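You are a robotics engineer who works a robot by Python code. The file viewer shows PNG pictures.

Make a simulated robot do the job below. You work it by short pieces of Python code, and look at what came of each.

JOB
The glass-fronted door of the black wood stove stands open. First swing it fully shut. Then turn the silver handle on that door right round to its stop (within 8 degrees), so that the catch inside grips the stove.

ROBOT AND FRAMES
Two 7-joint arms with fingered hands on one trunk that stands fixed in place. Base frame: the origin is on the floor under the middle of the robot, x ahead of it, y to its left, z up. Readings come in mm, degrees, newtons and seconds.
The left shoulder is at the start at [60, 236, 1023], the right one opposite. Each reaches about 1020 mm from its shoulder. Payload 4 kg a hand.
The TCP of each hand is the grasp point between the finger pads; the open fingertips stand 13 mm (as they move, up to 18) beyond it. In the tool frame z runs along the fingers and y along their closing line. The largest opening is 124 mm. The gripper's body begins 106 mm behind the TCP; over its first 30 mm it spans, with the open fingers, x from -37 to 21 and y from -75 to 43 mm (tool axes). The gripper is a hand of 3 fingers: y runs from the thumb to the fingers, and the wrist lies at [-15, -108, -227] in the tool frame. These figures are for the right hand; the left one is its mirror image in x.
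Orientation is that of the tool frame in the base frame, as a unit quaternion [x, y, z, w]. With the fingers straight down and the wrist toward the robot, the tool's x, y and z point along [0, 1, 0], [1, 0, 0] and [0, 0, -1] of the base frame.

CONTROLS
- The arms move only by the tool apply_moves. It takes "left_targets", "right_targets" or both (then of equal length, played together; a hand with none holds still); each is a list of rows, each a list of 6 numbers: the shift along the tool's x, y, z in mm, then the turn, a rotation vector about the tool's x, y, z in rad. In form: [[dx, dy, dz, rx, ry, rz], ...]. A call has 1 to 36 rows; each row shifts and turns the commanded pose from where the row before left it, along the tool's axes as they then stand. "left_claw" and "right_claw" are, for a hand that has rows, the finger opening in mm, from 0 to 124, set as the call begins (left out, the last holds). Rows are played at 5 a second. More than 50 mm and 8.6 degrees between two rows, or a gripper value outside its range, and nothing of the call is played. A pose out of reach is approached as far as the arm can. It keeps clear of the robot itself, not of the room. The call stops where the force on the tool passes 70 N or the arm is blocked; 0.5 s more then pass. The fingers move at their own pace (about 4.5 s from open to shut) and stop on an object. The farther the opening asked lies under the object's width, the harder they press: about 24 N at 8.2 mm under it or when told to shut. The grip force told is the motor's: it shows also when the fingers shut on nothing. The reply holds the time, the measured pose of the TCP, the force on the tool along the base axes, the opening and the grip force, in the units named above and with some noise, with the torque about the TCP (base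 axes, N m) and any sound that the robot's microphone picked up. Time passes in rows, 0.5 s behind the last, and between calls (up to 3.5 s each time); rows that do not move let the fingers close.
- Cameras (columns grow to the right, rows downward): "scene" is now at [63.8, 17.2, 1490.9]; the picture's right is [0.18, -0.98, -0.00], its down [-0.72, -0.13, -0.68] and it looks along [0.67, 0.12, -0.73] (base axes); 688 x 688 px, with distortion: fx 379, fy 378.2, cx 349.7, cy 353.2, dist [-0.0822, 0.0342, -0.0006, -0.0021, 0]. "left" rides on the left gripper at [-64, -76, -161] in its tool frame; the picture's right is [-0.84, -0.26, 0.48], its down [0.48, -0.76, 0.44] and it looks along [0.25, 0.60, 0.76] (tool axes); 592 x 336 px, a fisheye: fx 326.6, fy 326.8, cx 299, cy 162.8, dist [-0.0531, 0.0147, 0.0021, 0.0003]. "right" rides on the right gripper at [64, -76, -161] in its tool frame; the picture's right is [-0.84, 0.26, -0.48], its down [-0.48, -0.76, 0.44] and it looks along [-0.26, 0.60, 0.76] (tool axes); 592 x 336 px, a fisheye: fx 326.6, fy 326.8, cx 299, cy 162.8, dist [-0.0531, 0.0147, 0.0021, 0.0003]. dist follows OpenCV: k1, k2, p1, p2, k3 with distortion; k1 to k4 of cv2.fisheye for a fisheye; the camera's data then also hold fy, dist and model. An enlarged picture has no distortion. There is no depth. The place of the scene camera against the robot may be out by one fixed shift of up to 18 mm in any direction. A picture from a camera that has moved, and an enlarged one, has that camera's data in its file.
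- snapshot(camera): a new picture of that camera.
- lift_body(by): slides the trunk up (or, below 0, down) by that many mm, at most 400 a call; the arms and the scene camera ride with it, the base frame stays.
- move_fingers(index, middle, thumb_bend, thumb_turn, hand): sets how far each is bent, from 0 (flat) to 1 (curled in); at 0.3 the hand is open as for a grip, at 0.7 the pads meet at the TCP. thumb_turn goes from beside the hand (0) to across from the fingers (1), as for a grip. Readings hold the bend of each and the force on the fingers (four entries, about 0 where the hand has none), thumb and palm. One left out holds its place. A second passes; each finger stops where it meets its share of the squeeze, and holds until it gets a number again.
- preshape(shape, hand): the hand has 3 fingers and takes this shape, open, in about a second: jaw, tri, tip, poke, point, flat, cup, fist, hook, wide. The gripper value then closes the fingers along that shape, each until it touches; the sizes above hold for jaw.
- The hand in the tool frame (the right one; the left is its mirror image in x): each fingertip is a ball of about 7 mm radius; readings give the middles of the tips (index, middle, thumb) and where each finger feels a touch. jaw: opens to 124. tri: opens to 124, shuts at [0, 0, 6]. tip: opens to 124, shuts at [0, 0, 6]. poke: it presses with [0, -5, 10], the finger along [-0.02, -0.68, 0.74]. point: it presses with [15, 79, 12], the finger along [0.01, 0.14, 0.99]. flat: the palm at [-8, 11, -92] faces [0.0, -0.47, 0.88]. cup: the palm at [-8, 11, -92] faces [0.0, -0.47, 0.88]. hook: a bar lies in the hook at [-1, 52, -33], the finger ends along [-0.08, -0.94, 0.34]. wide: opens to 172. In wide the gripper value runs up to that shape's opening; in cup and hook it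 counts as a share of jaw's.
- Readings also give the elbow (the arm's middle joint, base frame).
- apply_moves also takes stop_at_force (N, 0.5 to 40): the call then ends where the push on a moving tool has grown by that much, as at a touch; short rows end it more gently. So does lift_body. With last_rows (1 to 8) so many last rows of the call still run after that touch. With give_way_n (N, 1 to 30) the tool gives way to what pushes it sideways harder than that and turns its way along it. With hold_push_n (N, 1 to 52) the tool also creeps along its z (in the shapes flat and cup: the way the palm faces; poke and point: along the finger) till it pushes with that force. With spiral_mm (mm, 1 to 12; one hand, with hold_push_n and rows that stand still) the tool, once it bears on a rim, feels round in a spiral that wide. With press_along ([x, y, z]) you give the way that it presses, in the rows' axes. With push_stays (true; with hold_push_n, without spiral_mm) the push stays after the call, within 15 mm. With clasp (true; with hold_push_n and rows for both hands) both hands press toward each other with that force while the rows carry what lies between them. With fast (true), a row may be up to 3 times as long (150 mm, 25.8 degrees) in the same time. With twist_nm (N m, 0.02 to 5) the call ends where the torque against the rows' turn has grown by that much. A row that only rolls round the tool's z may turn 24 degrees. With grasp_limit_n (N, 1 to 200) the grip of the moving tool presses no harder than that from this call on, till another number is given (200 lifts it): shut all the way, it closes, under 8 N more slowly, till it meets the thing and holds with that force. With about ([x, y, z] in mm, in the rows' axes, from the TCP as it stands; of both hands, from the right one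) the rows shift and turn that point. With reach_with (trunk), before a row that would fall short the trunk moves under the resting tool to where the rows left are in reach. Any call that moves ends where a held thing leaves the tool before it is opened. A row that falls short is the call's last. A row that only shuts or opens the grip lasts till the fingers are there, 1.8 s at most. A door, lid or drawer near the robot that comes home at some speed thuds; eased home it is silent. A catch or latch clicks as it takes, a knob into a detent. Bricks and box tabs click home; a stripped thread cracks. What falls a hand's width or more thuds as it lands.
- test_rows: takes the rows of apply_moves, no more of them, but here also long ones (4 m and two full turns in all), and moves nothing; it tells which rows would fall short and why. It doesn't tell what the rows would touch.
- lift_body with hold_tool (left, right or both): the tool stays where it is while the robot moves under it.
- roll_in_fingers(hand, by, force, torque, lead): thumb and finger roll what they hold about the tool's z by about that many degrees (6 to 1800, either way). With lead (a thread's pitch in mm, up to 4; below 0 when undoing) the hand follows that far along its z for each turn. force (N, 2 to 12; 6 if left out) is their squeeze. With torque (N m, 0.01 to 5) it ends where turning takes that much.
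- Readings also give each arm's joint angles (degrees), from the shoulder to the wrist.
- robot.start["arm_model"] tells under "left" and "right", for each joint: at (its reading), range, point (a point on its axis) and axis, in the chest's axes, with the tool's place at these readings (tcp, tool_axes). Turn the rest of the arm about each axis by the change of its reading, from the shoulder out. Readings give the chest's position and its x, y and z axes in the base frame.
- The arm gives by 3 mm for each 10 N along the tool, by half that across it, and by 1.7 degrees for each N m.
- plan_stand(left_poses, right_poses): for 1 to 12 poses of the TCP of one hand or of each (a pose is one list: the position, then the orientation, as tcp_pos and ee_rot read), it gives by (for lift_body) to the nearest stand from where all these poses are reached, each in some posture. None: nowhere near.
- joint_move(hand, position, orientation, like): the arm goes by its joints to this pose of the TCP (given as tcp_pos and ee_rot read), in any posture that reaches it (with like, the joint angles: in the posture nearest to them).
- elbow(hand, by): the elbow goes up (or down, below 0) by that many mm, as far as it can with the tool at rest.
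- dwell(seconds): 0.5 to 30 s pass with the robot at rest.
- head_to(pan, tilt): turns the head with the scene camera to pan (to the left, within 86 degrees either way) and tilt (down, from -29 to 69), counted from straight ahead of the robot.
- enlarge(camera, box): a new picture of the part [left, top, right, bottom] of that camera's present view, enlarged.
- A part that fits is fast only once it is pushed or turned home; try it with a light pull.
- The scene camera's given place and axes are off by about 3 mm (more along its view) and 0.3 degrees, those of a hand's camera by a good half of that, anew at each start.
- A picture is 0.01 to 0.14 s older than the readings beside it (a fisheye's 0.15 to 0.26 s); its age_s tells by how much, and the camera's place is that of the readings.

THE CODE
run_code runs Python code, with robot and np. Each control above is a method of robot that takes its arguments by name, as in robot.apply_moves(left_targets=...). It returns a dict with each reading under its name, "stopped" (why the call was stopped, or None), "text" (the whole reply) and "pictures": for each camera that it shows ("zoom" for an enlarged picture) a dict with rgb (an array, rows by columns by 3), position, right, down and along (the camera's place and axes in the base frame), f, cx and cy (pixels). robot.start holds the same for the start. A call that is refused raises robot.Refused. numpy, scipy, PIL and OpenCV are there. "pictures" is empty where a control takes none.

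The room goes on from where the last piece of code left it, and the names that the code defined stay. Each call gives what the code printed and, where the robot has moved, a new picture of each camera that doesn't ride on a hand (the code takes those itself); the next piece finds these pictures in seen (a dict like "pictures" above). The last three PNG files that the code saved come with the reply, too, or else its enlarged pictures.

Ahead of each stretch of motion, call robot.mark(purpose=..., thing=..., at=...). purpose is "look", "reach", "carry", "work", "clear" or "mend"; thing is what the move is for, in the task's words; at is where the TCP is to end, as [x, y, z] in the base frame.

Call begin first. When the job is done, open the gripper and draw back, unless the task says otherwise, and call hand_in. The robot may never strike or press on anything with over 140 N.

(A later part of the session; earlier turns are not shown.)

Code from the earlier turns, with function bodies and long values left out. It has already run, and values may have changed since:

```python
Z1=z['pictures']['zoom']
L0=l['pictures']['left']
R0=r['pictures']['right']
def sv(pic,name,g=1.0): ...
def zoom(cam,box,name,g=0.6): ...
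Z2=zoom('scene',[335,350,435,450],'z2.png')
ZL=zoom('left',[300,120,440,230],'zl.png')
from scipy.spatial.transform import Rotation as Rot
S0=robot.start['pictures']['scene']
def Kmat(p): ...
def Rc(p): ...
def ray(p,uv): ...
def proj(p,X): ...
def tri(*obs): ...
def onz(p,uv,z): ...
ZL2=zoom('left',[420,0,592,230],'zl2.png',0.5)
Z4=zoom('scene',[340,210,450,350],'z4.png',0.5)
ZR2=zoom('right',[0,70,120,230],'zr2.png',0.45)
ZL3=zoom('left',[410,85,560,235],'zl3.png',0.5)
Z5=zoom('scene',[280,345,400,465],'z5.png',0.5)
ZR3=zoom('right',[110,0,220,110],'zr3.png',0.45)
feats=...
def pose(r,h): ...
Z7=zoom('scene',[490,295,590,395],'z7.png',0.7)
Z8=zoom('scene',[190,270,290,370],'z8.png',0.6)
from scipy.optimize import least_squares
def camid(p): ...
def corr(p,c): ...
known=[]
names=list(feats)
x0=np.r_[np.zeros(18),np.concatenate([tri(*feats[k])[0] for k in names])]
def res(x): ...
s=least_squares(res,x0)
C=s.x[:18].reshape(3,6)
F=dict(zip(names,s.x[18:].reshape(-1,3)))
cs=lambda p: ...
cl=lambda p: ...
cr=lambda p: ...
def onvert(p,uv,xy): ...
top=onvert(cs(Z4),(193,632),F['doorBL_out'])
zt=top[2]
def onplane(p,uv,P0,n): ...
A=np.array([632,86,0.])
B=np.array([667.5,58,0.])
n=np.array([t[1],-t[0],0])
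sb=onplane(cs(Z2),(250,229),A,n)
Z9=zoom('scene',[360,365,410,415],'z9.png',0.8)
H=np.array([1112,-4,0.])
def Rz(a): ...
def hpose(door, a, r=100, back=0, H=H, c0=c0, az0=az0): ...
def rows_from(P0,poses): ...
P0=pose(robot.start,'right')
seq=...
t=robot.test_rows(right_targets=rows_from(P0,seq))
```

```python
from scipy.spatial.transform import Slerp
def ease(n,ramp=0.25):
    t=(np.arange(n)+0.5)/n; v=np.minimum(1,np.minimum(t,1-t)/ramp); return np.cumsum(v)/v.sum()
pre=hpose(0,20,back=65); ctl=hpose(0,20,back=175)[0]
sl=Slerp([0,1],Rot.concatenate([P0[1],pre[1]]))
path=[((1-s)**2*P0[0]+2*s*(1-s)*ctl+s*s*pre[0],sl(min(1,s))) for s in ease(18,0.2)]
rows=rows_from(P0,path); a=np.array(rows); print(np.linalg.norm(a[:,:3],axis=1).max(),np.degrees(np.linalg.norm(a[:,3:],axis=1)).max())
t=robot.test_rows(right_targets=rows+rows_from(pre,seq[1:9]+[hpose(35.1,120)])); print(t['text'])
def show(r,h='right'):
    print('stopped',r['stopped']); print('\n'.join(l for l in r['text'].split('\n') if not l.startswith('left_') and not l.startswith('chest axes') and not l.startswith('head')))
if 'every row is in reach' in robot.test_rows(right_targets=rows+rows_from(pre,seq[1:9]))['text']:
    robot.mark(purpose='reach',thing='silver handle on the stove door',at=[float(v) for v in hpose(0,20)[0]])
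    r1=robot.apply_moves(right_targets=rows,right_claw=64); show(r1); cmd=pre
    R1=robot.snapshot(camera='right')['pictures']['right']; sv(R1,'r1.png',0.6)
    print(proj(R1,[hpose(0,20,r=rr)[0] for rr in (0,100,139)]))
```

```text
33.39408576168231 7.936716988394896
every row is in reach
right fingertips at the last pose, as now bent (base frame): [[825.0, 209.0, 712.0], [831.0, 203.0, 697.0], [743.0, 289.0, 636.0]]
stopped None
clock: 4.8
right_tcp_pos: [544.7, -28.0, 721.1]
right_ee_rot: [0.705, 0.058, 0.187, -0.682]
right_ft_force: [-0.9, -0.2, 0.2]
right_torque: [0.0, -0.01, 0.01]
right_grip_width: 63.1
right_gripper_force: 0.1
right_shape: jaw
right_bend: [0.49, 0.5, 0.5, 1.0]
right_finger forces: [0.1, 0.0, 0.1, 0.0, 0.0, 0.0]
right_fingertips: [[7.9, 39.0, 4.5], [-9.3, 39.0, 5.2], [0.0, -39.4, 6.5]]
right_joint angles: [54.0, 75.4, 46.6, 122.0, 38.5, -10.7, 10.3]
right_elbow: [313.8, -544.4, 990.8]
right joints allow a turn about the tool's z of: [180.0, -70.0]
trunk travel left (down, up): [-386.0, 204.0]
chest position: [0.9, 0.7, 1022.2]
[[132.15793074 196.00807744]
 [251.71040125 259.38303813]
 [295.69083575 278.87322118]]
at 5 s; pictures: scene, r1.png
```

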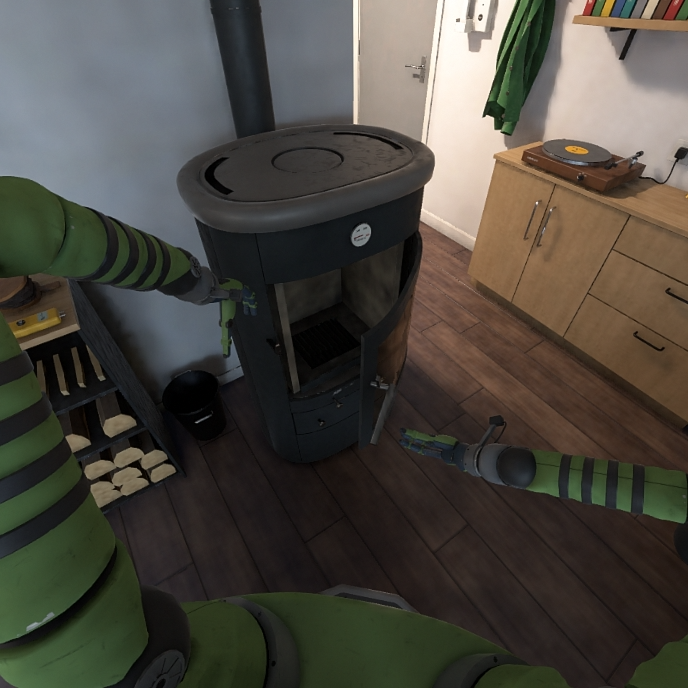

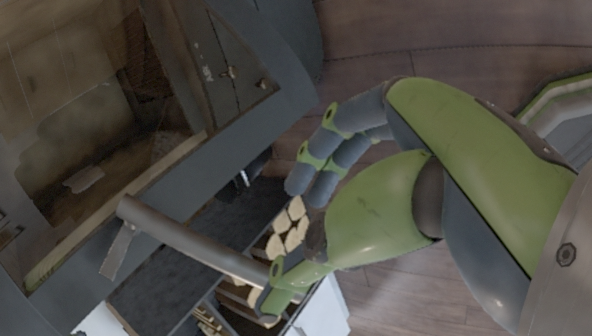

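```python
ZR5=zoom('right',[85,160,305,330],'zr5.png',0.6)
Z11=zoom('scene',[350,360,470,480],'z11.png',0.7)
ZR6=zoom('right',[85,185,185,285],'zr6.png',0.6)
```

```text
zr5.png (592, 592, 3) 636.2 578.7 73.0
z11.png (688, 688, 3) 2124.8 -0.8 -38.3
zr6.png (592, 592, 3) 1226.9 1042.4 -45.7
at 5 s; pictures: zr5.png, z11.png, zr6.png
```

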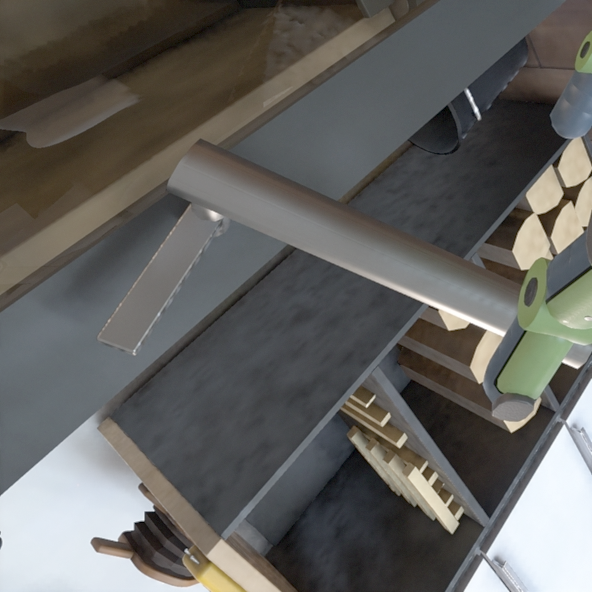

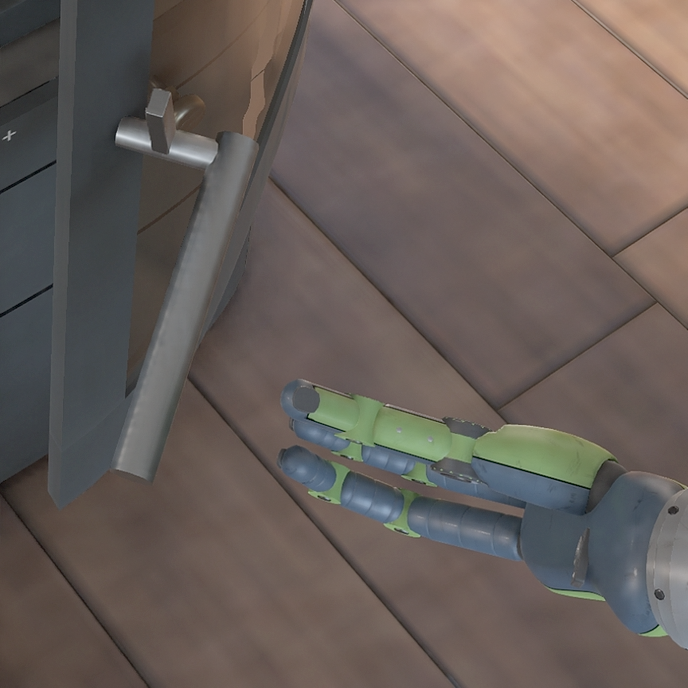

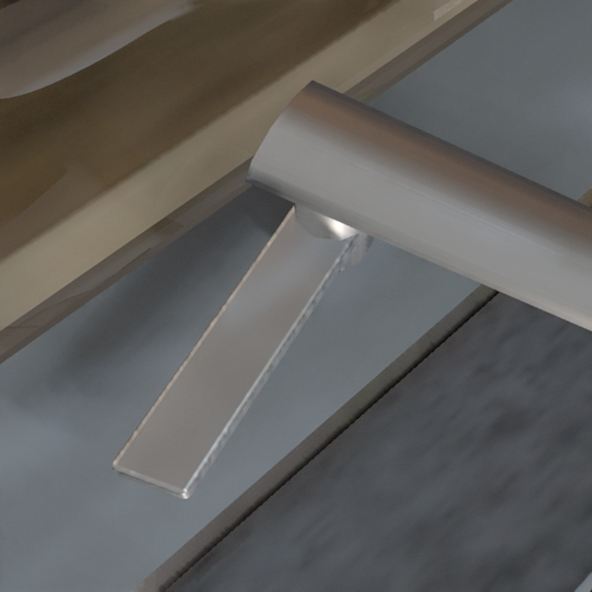

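```python
e0,er=tri((ZR6,(280.5,131)),(cs(Z9),(444,271)));print('root end',e0,er)
t1=tri((ZR6,(113,465)),(cs(Z9),(281,156)));t2=tri((ZR6,(185,494)),(cs(Z9),(260,215)));print(t1,t2)
def plane(p,u,v):
    o,a=ray(p,u);_,b=ray(p,v);n=np.cross(a,b);return o,n/np.linalg.norm(n)
def midplane(p,e1,e2):
    o,n1=plane(p,*e1);_,n2=plane(p,*e2);n=n1+n2;return o,n/np.linalg.norm(n),n1
o1,n1,m1=midplane(ZR5,((199,139),(521,284)),((167,191),(506,336)))
o2,n2,m2=midplane(cs(Z2),((352,280),(241,635)),((416,242),(288,652)))
d=np.cross(n1,n2);d/=np.linalg.norm(d);d*=-np.sign(d[0]);print(d,np.degrees(np.arcsin(-d[2])),np.degrees(np.arctan2(d[1],d[0])))
g=np.linalg.solve(np.array([n1,n2,d]),[n1@o1,n2@o2,d@hpose(0,20)[0]]);print('grasp',g,hpose(0,20)[0],'radius',(g-o1)@m1,(g-o2)@m2)
print('end',onplane(cs(Z2),(264.5,643),o1,n1))
tt=(t1[0]+t2[0])/2; cc=g+d*((tt-g)@d);print('axis pt',cc,'tongue vec',tt-cc)
P,R=pose(r1,'right');T=P+R.apply(r1['right_fingertips']);print(proj(cs(Z11),T),proj(ZR5,T))
print(P,pre[0],np.degrees((R.inv()*pre[1]).as_rotvec()))
```

```text
root end [650.3  17.4 767.2] [1.1, 1.1]
(array([633.8,  46.8, 811.9]), [1.2, 1.2]) (array([623.3,  48.7, 808.4]), [1.3, 1.3])
[-0.92423774  0.1584135  -0.34740434] 20.328634643137157 170.2740630278639
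grasp [553.19194607  34.10123025 730.40392851] [556.57451469  34.96325087 721.79798567] radius 9.05869892812417 -8.36928443438769
end [514.12420982  40.83840782 715.70357356]
axis pt [641.17081891  19.02173251 763.4736039 ] tongue vec [-12.62081891  28.72826749  46.6763961 ]
[[306.23270067 427.1447292 ]
 [292.94483101 465.30478959]
 [296.52510383 402.47563656]] [[570.65959887 110.47846939]
 [612.46708362 135.19802535]
 [513.02492076 365.53298042]]
[544.7 -28.  721.1] [544.84077024 -28.96889473 721.79798567] [ 0.09472245 -0.21047162  0.03635449]
at 5 s; pictures: none, as the robot has not moved
```

```python
M=dict(H=H,c0=np.array([641.5,19,763.5]),az0=-99.8)
RG=104; A0=20.3
g0=hpose(0,A0,r=RG,back=-4,**M)
ctl=hpose(0,A0,r=RG,back=35,**M)[0]
sl=Slerp([0,1],Rot.concatenate([cmd[1],g0[1]]))
path=[((1-s)**2*cmd[0]+2*s*(1-s)*ctl+s*s*g0[0],sl(min(1,s))) for s in ease(6,0.3)]
robot.mark(purpose='reach',thing='silver handle on the stove door',at=[float(v) for v in g0[0]])
r2=robot.apply_moves(right_targets=rows_from(cmd,path),right_claw=40); show(r2); cmd=g0
if r2['stopped'] is None and np.linalg.norm(r2['right_ft_force'])<4:
    r3=robot.apply_moves(right_targets=[[0]*6],right_claw=0); show(r3)
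print(g0[0])
R2=robot.snapshot(camera='right')['pictures']['right']; sv(R2,'r2.png',0.6)
Z12=zoom('scene',[340,360,460,480],'z12.png',0.7)
```

```text
stopped None
clock: 6.6
right_tcp_pos: [546.1, 41.2, 726.9]
right_ee_rot: [0.703, 0.065, 0.186, -0.683]
right_ft_force: [0.2, -0.2, -0.9]
right_torque: [-0.01, 0.0, 0.0]
right_grip_width: 40.4
right_gripper_force: 0.1
right_shape: jaw
right_bend: [0.57, 0.57, 0.57, 1.0]
right_finger forces: [0.0, 0.1, 0.0, 0.0, 0.0, 0.0]
right_fingertips: [[7.6, 27.7, 4.9], [-9.1, 28.6, 4.2], [0.1, -28.0, 8.0]]
right_joint angles: [49.0, 83.0, 50.5, 121.2, 37.0, -19.8, 11.8]
right_elbow: [342.9, -505.7, 950.5]
right joints allow a turn about the tool's z of: [180.0, -70.0]
trunk travel left (down, up): [-386.0, 204.0]
chest position: [1.0, 0.9, 1022.2]
stopped None
clock: 8.6
right_tcp_pos: [546.1, 41.4, 727.0]
right_ee_rot: [0.704, 0.065, 0.186, -0.683]
right_ft_force: [0.1, 1.4, 1.2]
right_mean force: [-0.16, 0.22, 0.51]
right_torque: [-0.07, 0.04, -0.05]
right_grip_width: 15.8
right_gripper_force: 24.5
right_shape: jaw
right_bend: [0.65, 0.65, 0.64, 1.0]
right_finger forces: [14.6, 8.4, 0.0, 0.1, 26.3, 0.1]
right_fingertips: [[9.0, 14.4, 4.9], [-8.7, 13.6, 5.9], [-0.5, -14.4, 7.2]]
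right_touch: [[8.2, 12.4, 1.8], [-9.0, 11.0, 2.1], [1.8, -4.0, -8.5]]
right_joint angles: [49.0, 82.9, 50.5, 121.2, 37.1, -20.0, 11.8]
right_elbow: [342.9, -505.7, 950.5]
right joints allow a turn about the tool's z of: [180.0, -70.0]
trunk travel left (down, up): [-386.0, 204.0]
chest position: [0.9, 0.9, 1022.3]
[546.06370893  39.5439426  727.41869224]
z12.png (688, 688, 3) 2127.9 55.6 -38.4
at 9 s; pictures: scene, r2.png, z12.png
```

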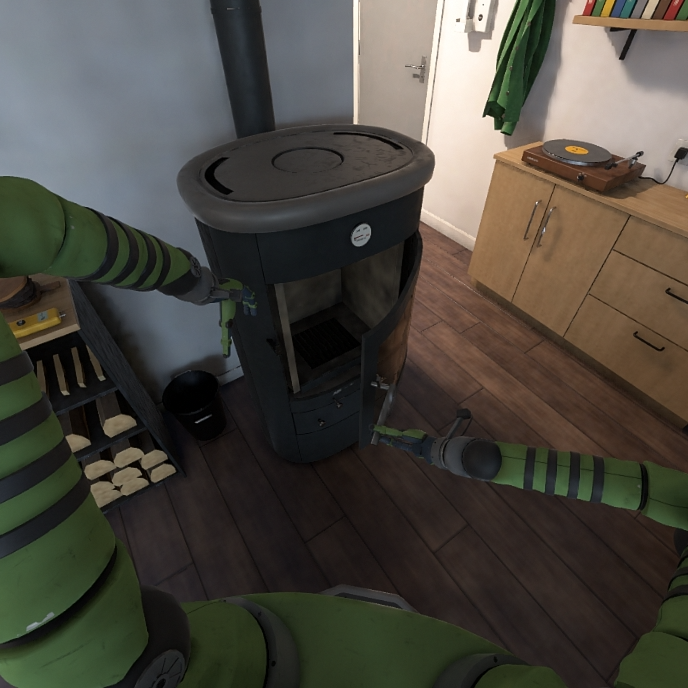

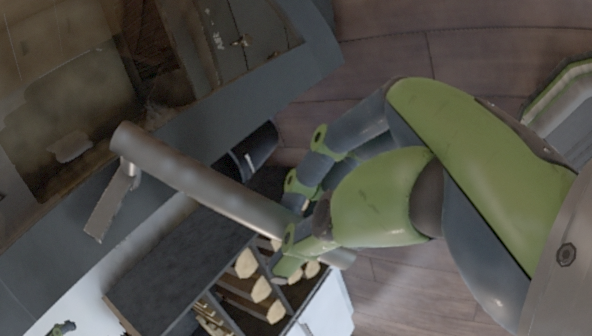

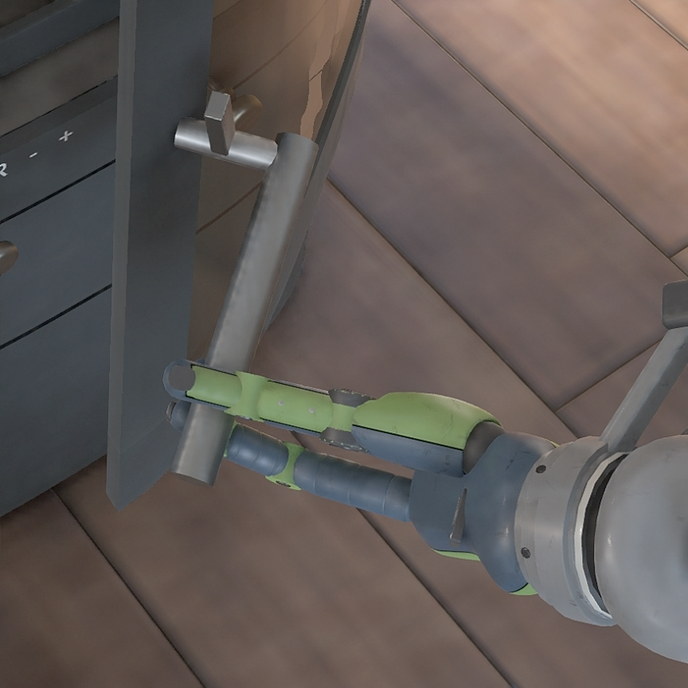

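```python
for uv in [(133,592),(480,285)]: print(onvert(ZR6,uv,(632,86)))
ZG=zoom('right',[70,105,270,285],'zg.png',0.6)
M['H']=np.array([1112,-4.5,0.])
path=[hpose(31.5*s,A0,r=RG,back=-4,**M) for s in ease(16,0.3)]
robot.mark(purpose='work',thing='glass-fronted stove door',at=[float(v) for v in hpose(35,A0,r=RG,back=-4,**M)[0]])
r4=robot.apply_moves(right_targets=rows_from(cmd,path),give_way_n=12); show(r4); cmd=path[-1]
P,R=pose(r4,'right');print(cmd[0],R.inv().apply(P-cmd[0]),np.degrees((cmd[1].inv()*R).as_rotvec()),R.inv().apply(r4['right_ft_force']))
ZG2=zoom('right',[70,105,270,285],'zg2.png',0.6)
L1=robot.snapshot(camera='left')['pictures']['left']; sv(L1,'l1.png',0.6)
Z13=zoom('scene',[220,260,370,410],'z13.png',0.6)
```

```text
[626.40389728  87.53389012 821.09799257]
[626.85711862  87.41854156 746.73617057]
zg.png (592, 592, 3) 694.9 653.9 199.1
stopped None
clock: 12.3
right_tcp_pos: [653.0, 331.3, 726.3]
right_ee_rot: [0.696, -0.127, 0.363, -0.606]
right_ft_force: [0.2, -1.4, 1.6]
right_torque: [0.0, 0.06, -0.05]
right_grip_width: 14.0
right_gripper_force: 24.2
right_shape: jaw
right_bend: [0.65, 0.65, 0.65, 1.0]
right_finger forces: [14.7, 9.1, 0.0, 0.0, 26.9, 0.0]
right_fingertips: [[7.0, 14.7, 4.8], [-8.7, 13.6, 5.9], [-1.2, -11.7, 7.5]]
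right_touch: [[7.5, 12.3, 1.1], [-8.1, 11.8, 2.2], [0.7, -2.0, -9.5]]
right_joint angles: [7.7, 118.7, 72.4, 84.6, 11.8, -60.9, 39.6]
right_elbow: [406.6, -178.5, 829.3]
right joints allow a turn about the tool's z of: [80.0, -340.0]
trunk travel left (down, up): [-386.0, 204.0]
chest position: [2.0, 1.2, 1023.8]
[652.47288456 328.75453426 727.41869224] [-1.5927248   0.59317435  2.26276175] [-0.06982687 -0.06541482 -0.28099078] [ 1.56708719 -1.11912761 -0.92292532]
zg2.png (592, 592, 3) 694.9 653.9 199.1
z13.png (688, 688, 3) 1715.5 594.5 427.6
at 12 s; pictures: scene, zg2.png, l1.png, z13.png
```

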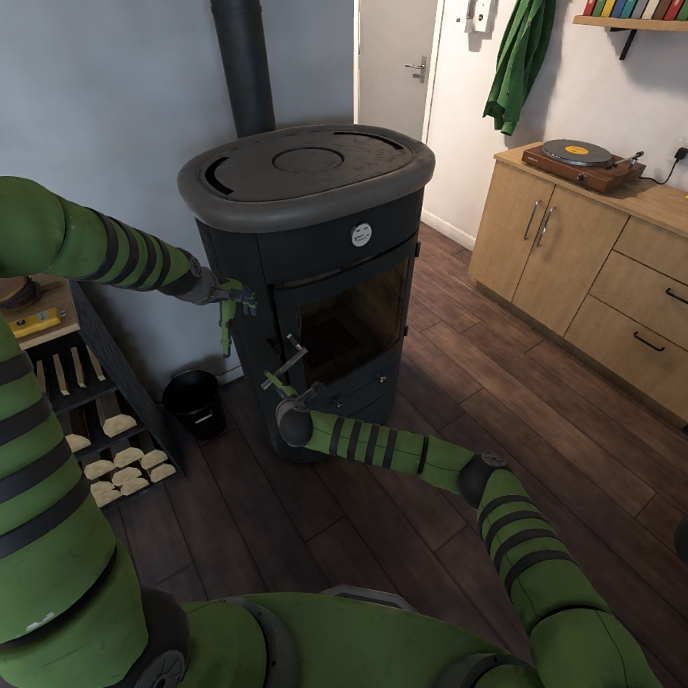

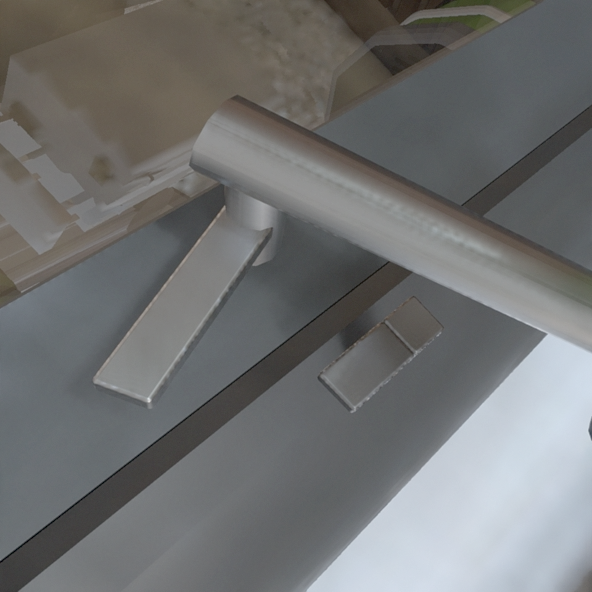

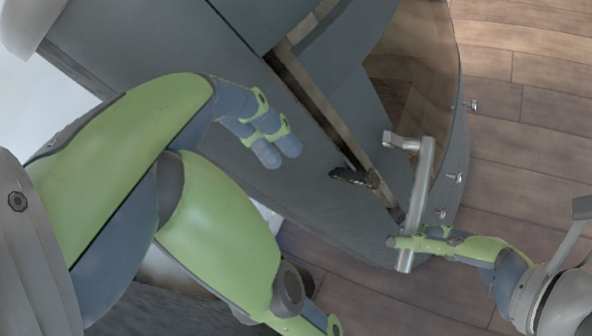

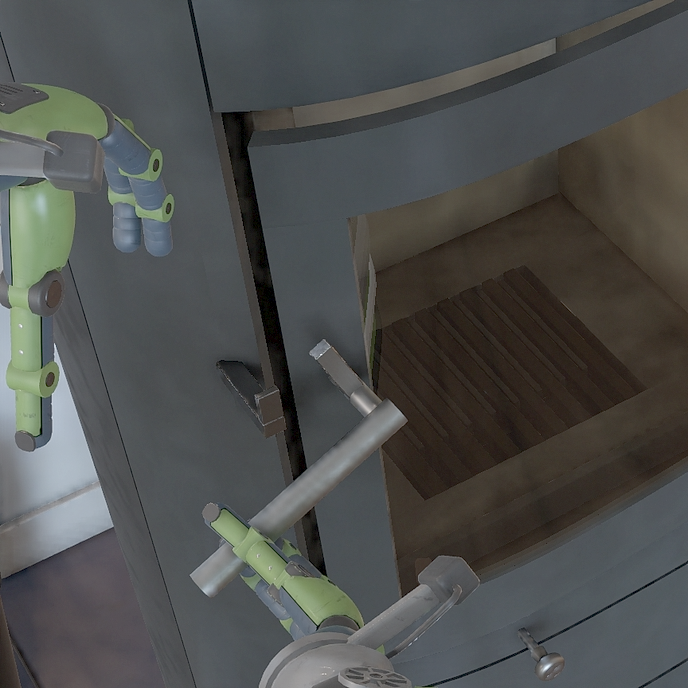

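```python
ds=np.arange(31.9,36.4,0.4)
path=[hpose(dd,A0,r=RG,back=-4,**M) for dd in ds]
tp=path[:9]+[hpose(35.1,a,r=RG,back=-4,**M) for a in np.arange(25,106,5)]
t=robot.test_rows(right_targets=rows_from(cmd,tp));print(t['text'])
r5=robot.apply_moves(right_targets=rows_from(cmd,path),stop_at_force=8); show(r5)
P,R=pose(r5,'right');print(R.inv().apply(r5['right_ft_force']), 'moved',R.inv().apply(P-pose(r4,'right')[0]))
ZG3=zoom('right',[70,105,270,285],'zg3.png',0.6)
ZL6=zoom('left',[300,110,450,290],'zl6.png',0.6)
Z14=zoom('scene',[220,260,370,410],'z14.png',0.6)
```

```text
every row is in reach
right fingertips at the last pose, as now bent (base frame): [[777.0, 264.0, 674.0], [780.0, 262.0, 658.0], [762.0, 283.0, 659.0]]
stopped stopped in row 11 (right hand): the force on the tool changed by as much as was asked; the commanded pose now lies on the row's line, as far along as the tool got
clock: 15.0
right_tcp_pos: [675.1, 357.8, 726.4]
right_ee_rot: [0.692, -0.153, 0.383, -0.593]
right_ft_force: [0.9, -0.1, -0.7]
right_torque: [0.02, -0.06, -0.04]
right_grip_width: 11.1
right_gripper_force: 23.8
right_shape: jaw
right_bend: [0.65, 0.65, 0.67, 1.0]
right_finger forces: [17.5, 10.7, 0.1, 0.0, 27.4, 0.0]
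right_fingertips: [[8.2, 15.5, 5.1], [-8.7, 13.6, 5.9], [-1.2, -10.0, 7.9]]
right_touch: [[7.9, 16.1, -0.8], [-8.7, 13.6, 1.7], [1.3, 0.1, -10.7]]
right_joint angles: [-4.8, 108.1, 60.3, 74.9, 20.4, -57.1, 57.2]
right_elbow: [427.0, -126.0, 912.9]
right joints allow a turn about the tool's z of: [70.0, -330.0]
trunk travel left (down, up): [-386.0, 204.0]
chest position: [2.3, 1.5, 1024.2]
stopped in row 11 (right hand): the force on the tool changed by as much as was asked; the commanded pose now lies on the row's line, as far along as the tool got
[0.4166881  0.89927444 0.57243035] moved [-3.0168588  -1.37212953 34.34655476]
zg3.png (592, 592, 3) 694.9 653.9 199.1
zl6.png (592, 592, 3) 934.4 41.7 166.4
z14.png (688, 688, 3) 1715.5 594.5 427.6
at 15 s; pictures: scene, zg3.png, zl6.png, z14.png
```

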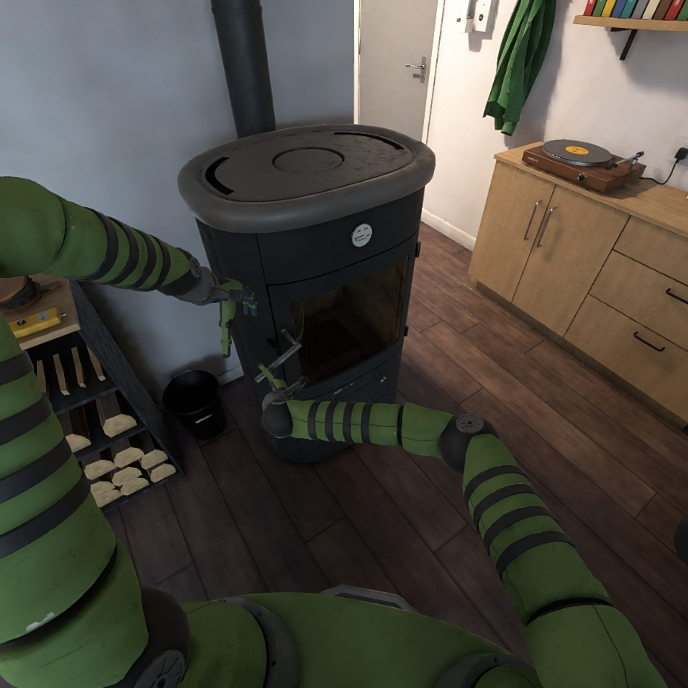

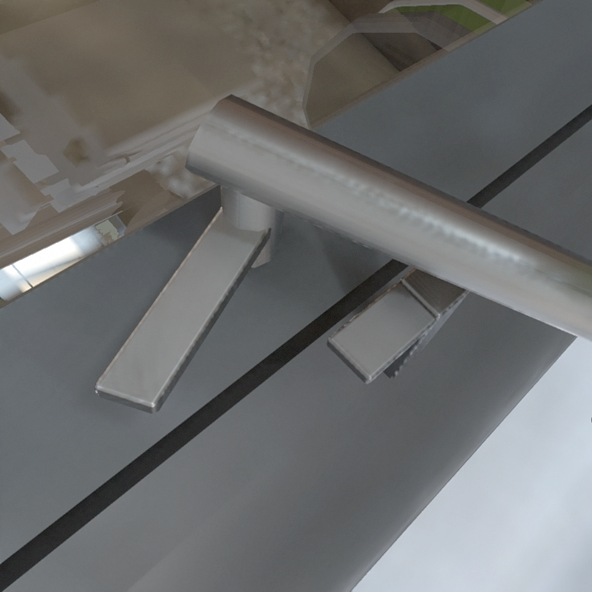

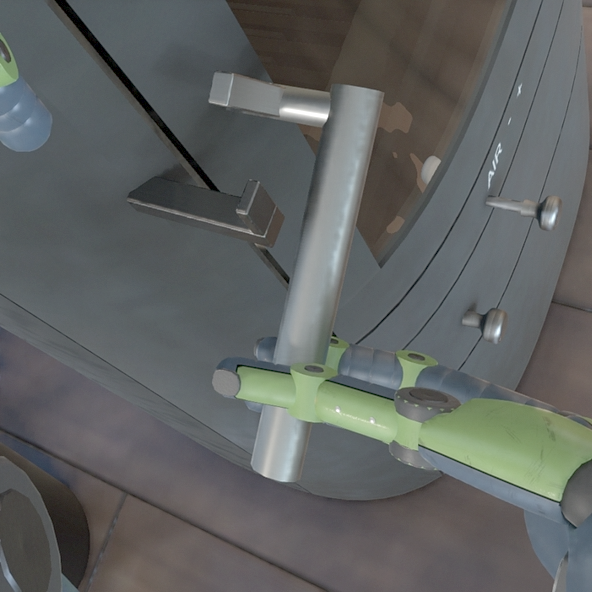

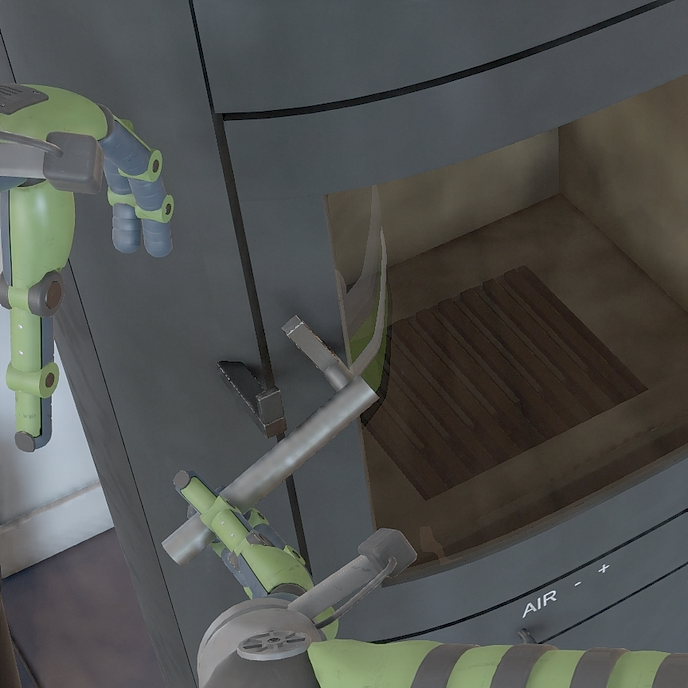

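```python
e0=tri((ZG3,(208.5,130.5)),(cl(ZL6),(357.5,89.5)),(cs(Z14),(368.5,385)))
e1=tri((cl(ZL6),(277,470)),(cs(Z14),(171,554)))
ta=tri((ZG3,(96,388)),(cl(ZL6),(233,74)),(cs(Z14),(302,321)));tb=tri((ZG3,(155,405)),(cl(ZL6),(225,106)),(cs(Z14),(288,333)))
ka=tri((ZG3,(329,341)),(cl(ZL6),(259,182)),(cs(Z14),(281,393)));kb=tri((ZG3,(368,378)),(cl(ZL6),(248,213)),(cs(Z14),(261,401)))
for k,v in dict(e0=e0,e1=e1,ta=ta,tb=tb,ka=ka,kb=kb).items(): print(k,v,R.inv().apply(v[0]-P).round(1))
pl=[midplane(ZG3,((232,95),(592,264)),((185,166),(592,341))),midplane(cl(ZL6),((331,86),(251,465)),((384,93),(303,475))),midplane(cs(Z14),((359,374),(162,544)),((378,396),(180,564)))]
N=np.array([p[1] for p in pl]);d=np.linalg.svd(N)[2][-1];d*=np.sign(d[1]);print(d,np.degrees(np.arcsin(-d[2])),np.degrees(np.arctan2(d[1],d[0])),R.inv().apply(d))
tt=(ta[0]+tb[0])/2;cc=e0[0]+d*((tt-e0[0])@d);print('axis',cc,R.inv().apply(cc-P))
print('tool z az',np.degrees(np.arctan2(*R.apply([0,0,1])[1::-1])),R.as_matrix().T)
print('model',hpose(35.2,A0,r=0,**M)[0])
kbk=onz(cl(ZL6),(237,210),kb[0][2]); kr=onz(cl(ZL6),(128,198),kb[0][2]-20);kf=onz(cl(ZL6),(264,233),kb[0][2]-20);print(R.inv().apply(kbk-P),np.degrees(np.arctan2(*(kr-kf)[1::-1])))
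```

```text
e0 (array([747.9, 276.4, 765.3]), [0.6, 0.8, 1.1]) [115.8   1.6  -5.6]
e1 (array([651. , 373.7, 703. ]), [0.3, 0.3]) [-34.6  12.1  -5.9]
ta (array([748.9, 312.2, 809.7]), [1.4, 0.7, 1.8]) [108.1 -48.8  20.1]
tb (array([742.4, 319.7, 804.7]), [1.5, 0.9, 2.2]) [ 97.1 -47.5  20.8]
ka (array([726.2, 323.2, 773.2]), [1.5, 1.7, 2.8]) [ 73.1 -22.8  11.8]
kb (array([717.2, 332. , 773.3]), [1.3, 1.4, 2.2]) [ 61.3 -27.3  11.6]
[-0.65258527  0.6444596  -0.39850254] 23.484598658119978 135.35893937292482 [-0.99849424  0.0540498  -0.00937381]
axis [741.20484211 283.01179309 761.21158801] [105.53615158   2.1121436   -5.71246557]
tool z az 44.67543196126135 [[ 0.66001173 -0.66558333  0.34840113]
 [ 0.24233793 -0.25034204 -0.93733729]
 [ 0.71109552  0.70308442 -0.0039326 ]]
model [741.07948476 285.91430987 763.5       ]
[ 61.4577132  -27.26585083  17.60545826] 45.36138090297487
at 15 s; pictures: none, as the robot has not moved
```

```python
P5,R5=pose(r5,'right')
AX=np.array([np.cos(np.radians(45.2)),np.sin(np.radians(45.2)),0]); CP=P5+R5.apply([105.5,1.0,0])
def tpose(th,push=0.5):
    Q=Rot.from_rotvec(-AX*np.radians(th)); return CP+Q.apply(P5-CP)+AX*push, Q*R5
robot.mark(purpose='work',thing='silver handle on the stove door',at=[float(v) for v in tpose(68)[0]])
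ths=[2,6,11.5,17,22.5,28,33.5,39,44,48,51]
path=[tpose(th) for th in ths]
r6=robot.apply_moves(right_targets=rows_from((P5,R5),path)); show(r6); cmd=path[-1]
P,R=pose(r6,'right');f=R.inv().apply(r6['right_ft_force']);print(f,R.inv().apply(P-cmd[0]))
if r6['stopped'] is None and np.linalg.norm(f)<10:
    path=[tpose(th) for th in np.arange(53.5,76,2.5)]
    r7=robot.apply_moves(right_targets=rows_from(cmd,path),stop_at_force=10); show(r7)
    P,R=pose(r7,'right');print(R.inv().apply(r7['right_ft_force']),np.degrees((R*R5.inv()).magnitude()))
ZG4=zoom('right',[70,105,270,285],'zg4.png',0.6)
ZL7=zoom('left',[300,110,450,290],'zl7.png',0.6)
Z15=zoom('scene',[220,280,370,430],'z15.png',0.6)
```

```text
stopped None
clock: 17.7
right_tcp_pos: [720.2, 313.2, 661.9]
right_ee_rot: [0.686, 0.159, 0.605, -0.372]
right_ft_force: [-1.3, 1.9, -0.3]
right_torque: [0.05, 0.03, -0.01]
right_grip_width: 11.1
right_gripper_force: 24.5
right_shape: jaw
right_bend: [0.65, 0.65, 0.67, 1.0]
right_finger forces: [17.1, 10.0, 0.0, 0.0, 28.7, 0.0]
right_fingertips: [[7.1, 15.5, 4.4], [-8.7, 13.6, 5.9], [-1.5, -10.7, 8.5]]
right_touch: [[7.5, 15.6, -1.6], [-8.6, 14.2, 0.8], [1.0, 0.4, -10.5]]
right_joint angles: [-17.9, 109.9, 31.8, 57.0, 7.8, -69.3, 53.3]
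right_elbow: [400.2, -57.7, 911.0]
right joints allow a turn about the tool's z of: [190.0, -40.0]
trunk travel left (down, up): [-386.0, 204.0]
chest position: [3.2, 1.6, 1022.5]
[-1.00794153 -2.05137991  0.40730131] [-0.99784541 -0.91958307 -0.38516814]
stopped stopped in row 9 (right hand): the force on the tool changed by as much as was asked; the commanded pose now lies on the row's line, as far along as the tool got
clock: 20.2
right_tcp_pos: [740.4, 292.6, 654.6]
right_ee_rot: [0.65, 0.272, 0.658, -0.265]
right_ft_force: [-3.8, 2.5, 0.1]
right_torque: [0.1, 0.04, 0.06]
right_grip_width: 14.5
right_gripper_force: 23.9
right_shape: jaw
right_bend: [0.66, 0.67, 0.64, 1.0]
right_finger forces: [17.4, 9.3, 0.0, 0.0, 27.6, 0.0]
right_fingertips: [[7.0, 13.3, 5.1], [-8.7, 11.8, 5.6], [-1.0, -10.5, 8.5]]
right_touch: [[8.1, 13.8, -1.2], [-9.1, 12.2, 0.2], [1.4, -2.1, -10.1]]
right_joint angles: [-20.1, 113.4, 23.7, 48.2, 3.3, -72.8, 47.3]
right_elbow: [383.4, -42.4, 889.2]
right joints allow a turn about the tool's z of: [200.0, -10.0]
trunk travel left (down, up): [-385.0, 205.0]
chest position: [3.4, 1.6, 1022.5]
stopped in row 9 (right hand): the force on the tool changed by as much as was asked; the commanded pose now lies on the row's line, as far along as the tool got
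[ 0.16620775 -4.44713851 -0.94622091] 70.38366832025146
zg4.png (592, 592, 3) 694.9 653.9 199.1
zl7.png (592, 592, 3) 934.4 41.7 166.4
z15.png (688, 688, 3) 1715.5 594.3 335.3
at 20 s; pictures: scene, zg4.png, zl7.png, z15.png
```

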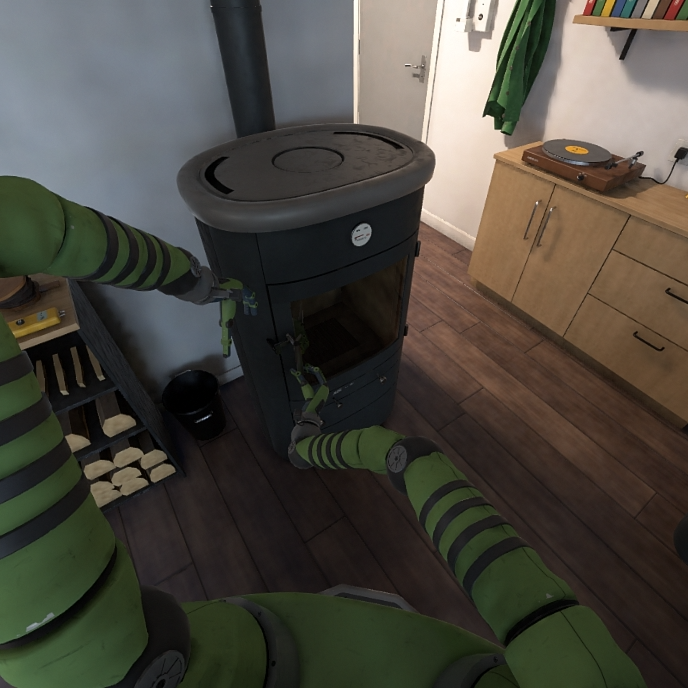

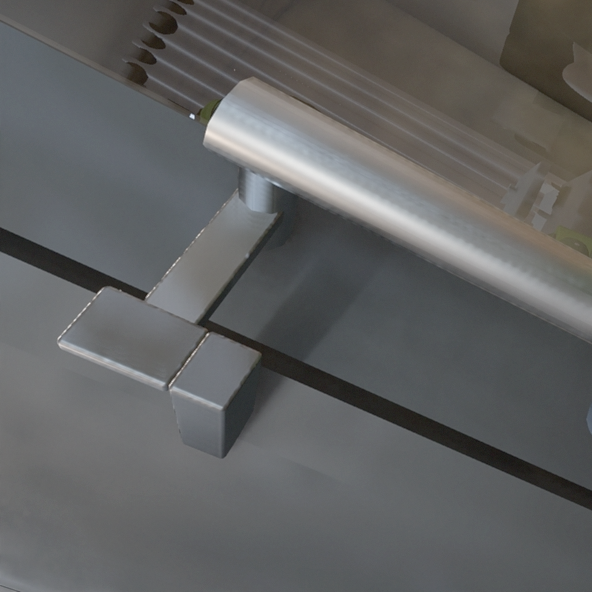

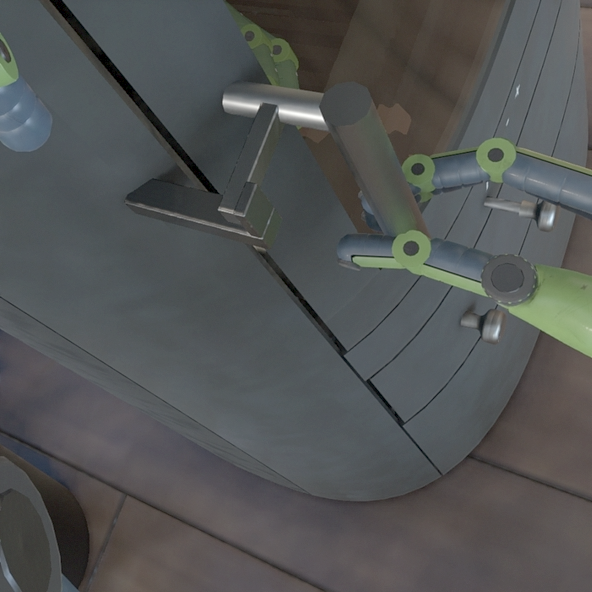

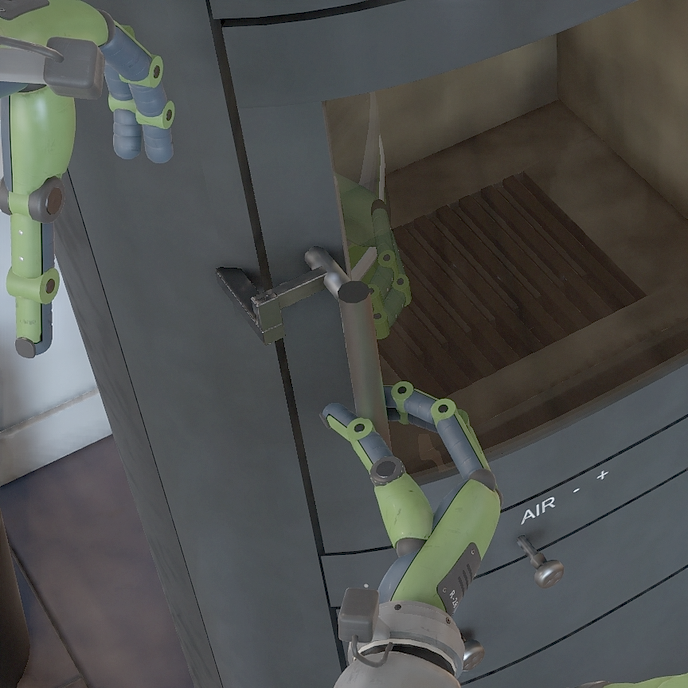

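```python
pl=[midplane(ZG4,((253,77),(592,256)),((203,143),(592,342))),midplane(cl(ZL7),((369,93),(426,225)),((323,116),(388,232))),midplane(cs(Z15),((370,291),(389,440)),((338,293),(356,415)))]
N=np.array([p[1] for p in pl]);d=np.linalg.svd(N)[2][-1];d*=-np.sign(d[2]);LEFT=np.array([-AX[1],AX[0],0]);print(d,np.degrees(np.arctan2(-d[2],d@LEFT)))
o,n=plane(ZG4,(0,240),(592,497));v=np.cross(n,AX);v*=-np.sign(v[2]);print('door gap line',np.degrees(np.arctan2(-v[2],v@LEFT)))
v=np.cross(pl[0][1],AX);v*=-np.sign(v[2]);print('lever',np.degrees(np.arctan2(-v[2],v@LEFT)))
ZL8=zoom('left',[340,140,400,200],'zl8.png',0.55)
Z16=zoom('scene',[260,325,310,375],'z16.png',0.5)
```

```text
[-0.02220543 -0.00789628 -0.99972225] 89.41588018132559
door gap line 90.64471995525379
lever 90.49964969999635
zl8.png (592, 592, 3) 2208.4 -200.5 245.0
z16.png (688, 688, 3) 5187.9 1231.7 387.6
at 20 s; pictures: zl8.png, z16.png
```

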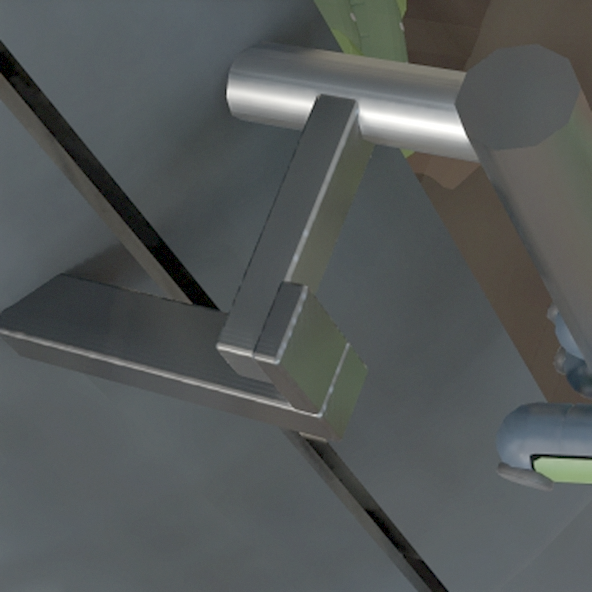

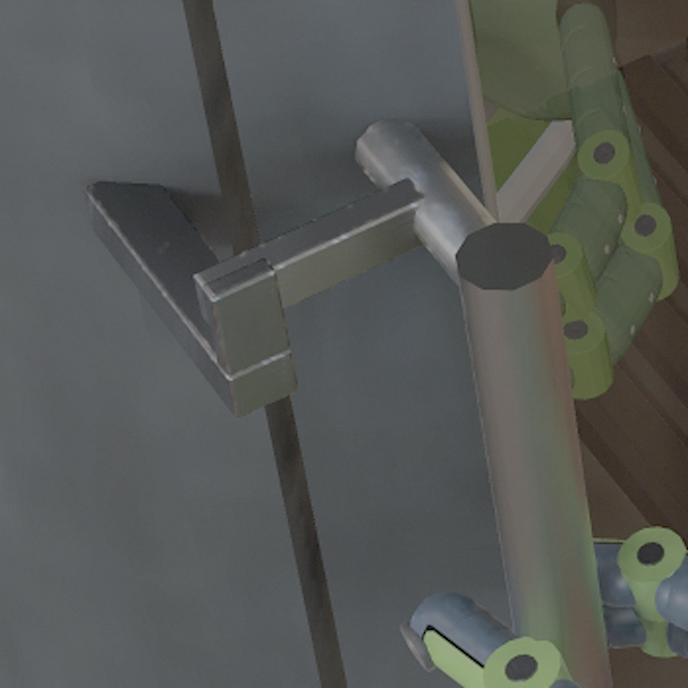

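```python
lt=tri((cl(ZL8),(277,360)),(cs(Z16),(214,297)),(ZG4,(59,344)));lb=tri((cl(ZL8),(321,414)),(cs(Z16),(229,377)),(ZG4,(167,388)));print(lt,lb)
print('tongue top back',tri((cl(ZL8),(218,346)),(cs(Z16),(195,274))),'lip top same cams',tri((cl(ZL8),(277,360)),(cs(Z16),(214,297))),tri((cl(ZL8),(321,414)),(cs(Z16),(229,377))))
for dd in (6,7,9):
    print(dd,[onplane(ZG4,uv,lb[0]+dd*AX,AX).round(1) for uv in [(279,213),(197,322),(237,190),(146,298)]])
print([onplane(ZG4,uv,lb[0],AX).round(1) for uv in [(208,331),(107,287),(167,388),(59,344)]])
```

```text
(array([718.7, 333.7, 771.2]), [1.0, 2.0, 2.8]) (array([718.2, 333.4, 749.6]), [1.0, 1.7, 2.5])
tongue top back (array([732.3, 341.5, 762.2]), [0.4, 0.4]) lip top same cams (array([721.6, 333.3, 768.2]), [0.4, 0.4]) (array([720.8, 333.1, 746.9]), [0.3, 0.3])
6 [array([754.6, 305.7, 754.1]), array([731.8, 328.3, 753.7]), array([754.9, 305.4, 765.3]), array([732. , 328.2, 765.3])]
7 [array([755.6, 306.1, 754.3]), array([732.7, 328.9, 753.9]), array([755.9, 305.8, 765.5]), array([732.9, 328.7, 765.5])]
9 [array([757.6, 306.9, 754.7]), array([734.5, 329.9, 754.3]), array([758. , 306.6, 766.1]), array([734.7, 329.7, 766. ])]
[array([725.9, 325.7, 749.7]), array([725.8, 325.9, 771. ]), array([716.3, 335.2, 749.4]), array([716.2, 335.4, 770.6])]
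at 20 s; pictures: none, as the robot has not moved
```

```python
P,R=pose(r7,'right')
ss=np.diff(np.r_[0,ease(9,0.35)])*140
rows=[[0,0,0,0,0,0]]*2+[[0,1.5,0,0,0,0]]*2+[[0,0,-float(s),0,0,0] for s in ss]
t=robot.test_rows(right_targets=rows);print(t['text'])
if 'every row is in reach' in t['text']:
    robot.mark(purpose='clear',thing='silver handle on the stove door',at=[float(v) for v in P+R.apply([0,3,-140])])
    r8=robot.apply_moves(right_targets=rows,right_claw=90); show(r8)
    ZL9=zoom('left',[300,110,450,290],'zl9.png',0.6)
    Z17=zoom('scene',[220,280,370,430],'z17.png',0.6)
    ZR9=zoom('right',[100,150,330,336],'zr9.png',0.6)
```

```text
every row is in reach
right fingertips at the last pose, as now bent (base frame): [[657.0, 185.0, 663.0], [657.0, 187.0, 647.0], [643.0, 205.0, 655.0]]
stopped None
clock: 24.6
right_tcp_pos: [642.9, 192.6, 655.7]
right_ee_rot: [0.648, 0.274, 0.661, -0.261]
right_ft_force: [-0.6, 0.4, 0.3]
right_torque: [-0.02, 0.04, -0.03]
right_grip_width: 90.8
right_gripper_force: 0.0
right_shape: jaw
right_bend: [0.41, 0.41, 0.42, 0.99]
right_finger forces: [0.0, 0.0, 0.1, 0.0, 0.0, 0.0]
right_fingertips: [[7.9, 51.6, 5.1], [-9.3, 52.3, 5.3], [-0.2, -52.7, 4.4]]
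right_joint angles: [-10.4, 102.8, 18.2, 84.7, -0.9, -96.6, 51.6]
right_elbow: [429.4, -118.9, 937.2]
right joints allow a turn about the tool's z of: [300.0, -240.0]
trunk travel left (down, up): [-385.0, 205.0]
chest position: [3.1, 1.1, 1022.5]
zl9.png (592, 592, 3) 934.4 41.7 166.4
z17.png (688, 688, 3) 1715.5 594.3 335.3
zr9.png (592, 592, 3) 633.4 523.9 82.4
at 25 s; pictures: scene, zl9.png, z17.png, zr9.png
```

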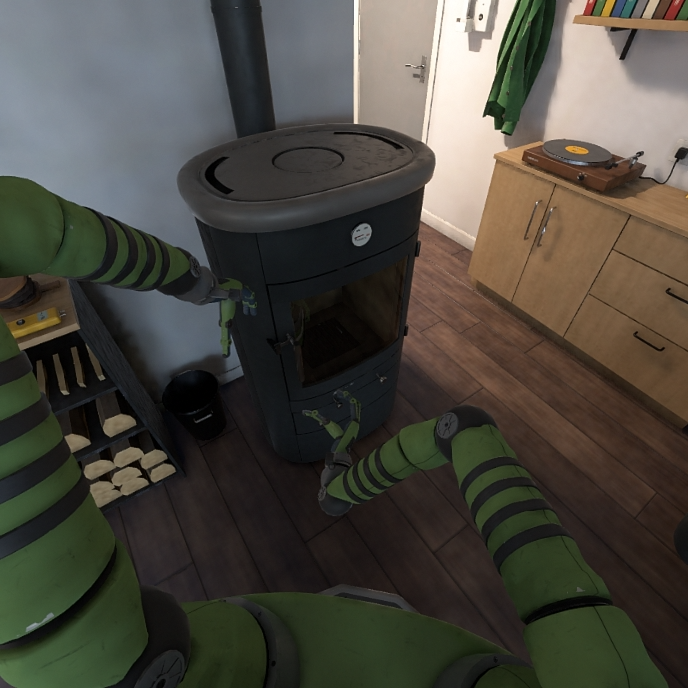

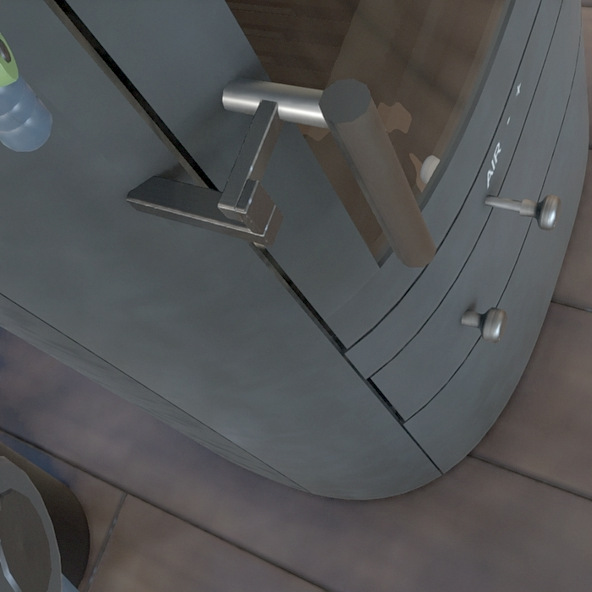

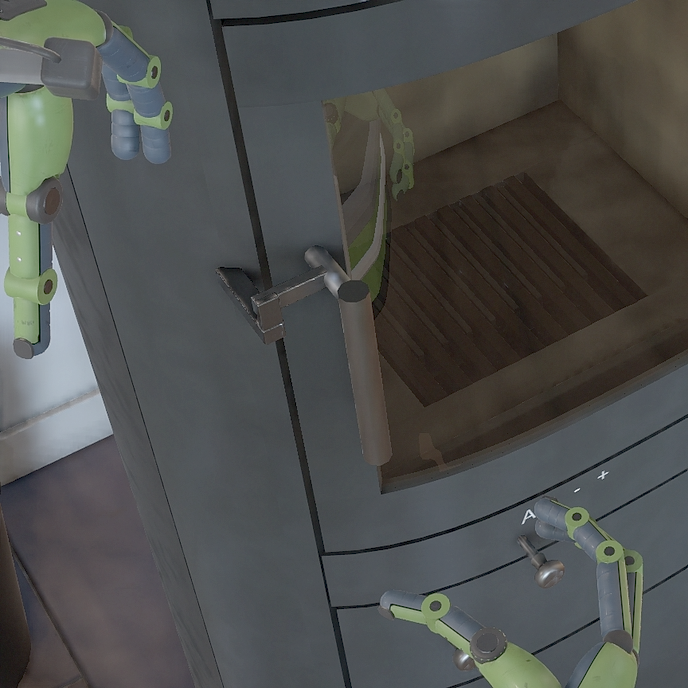

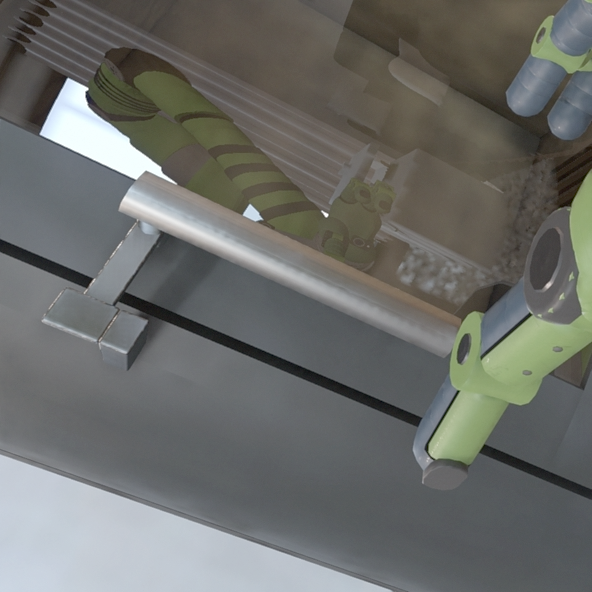

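Request:
hand_in()

```text
Handed in.
```

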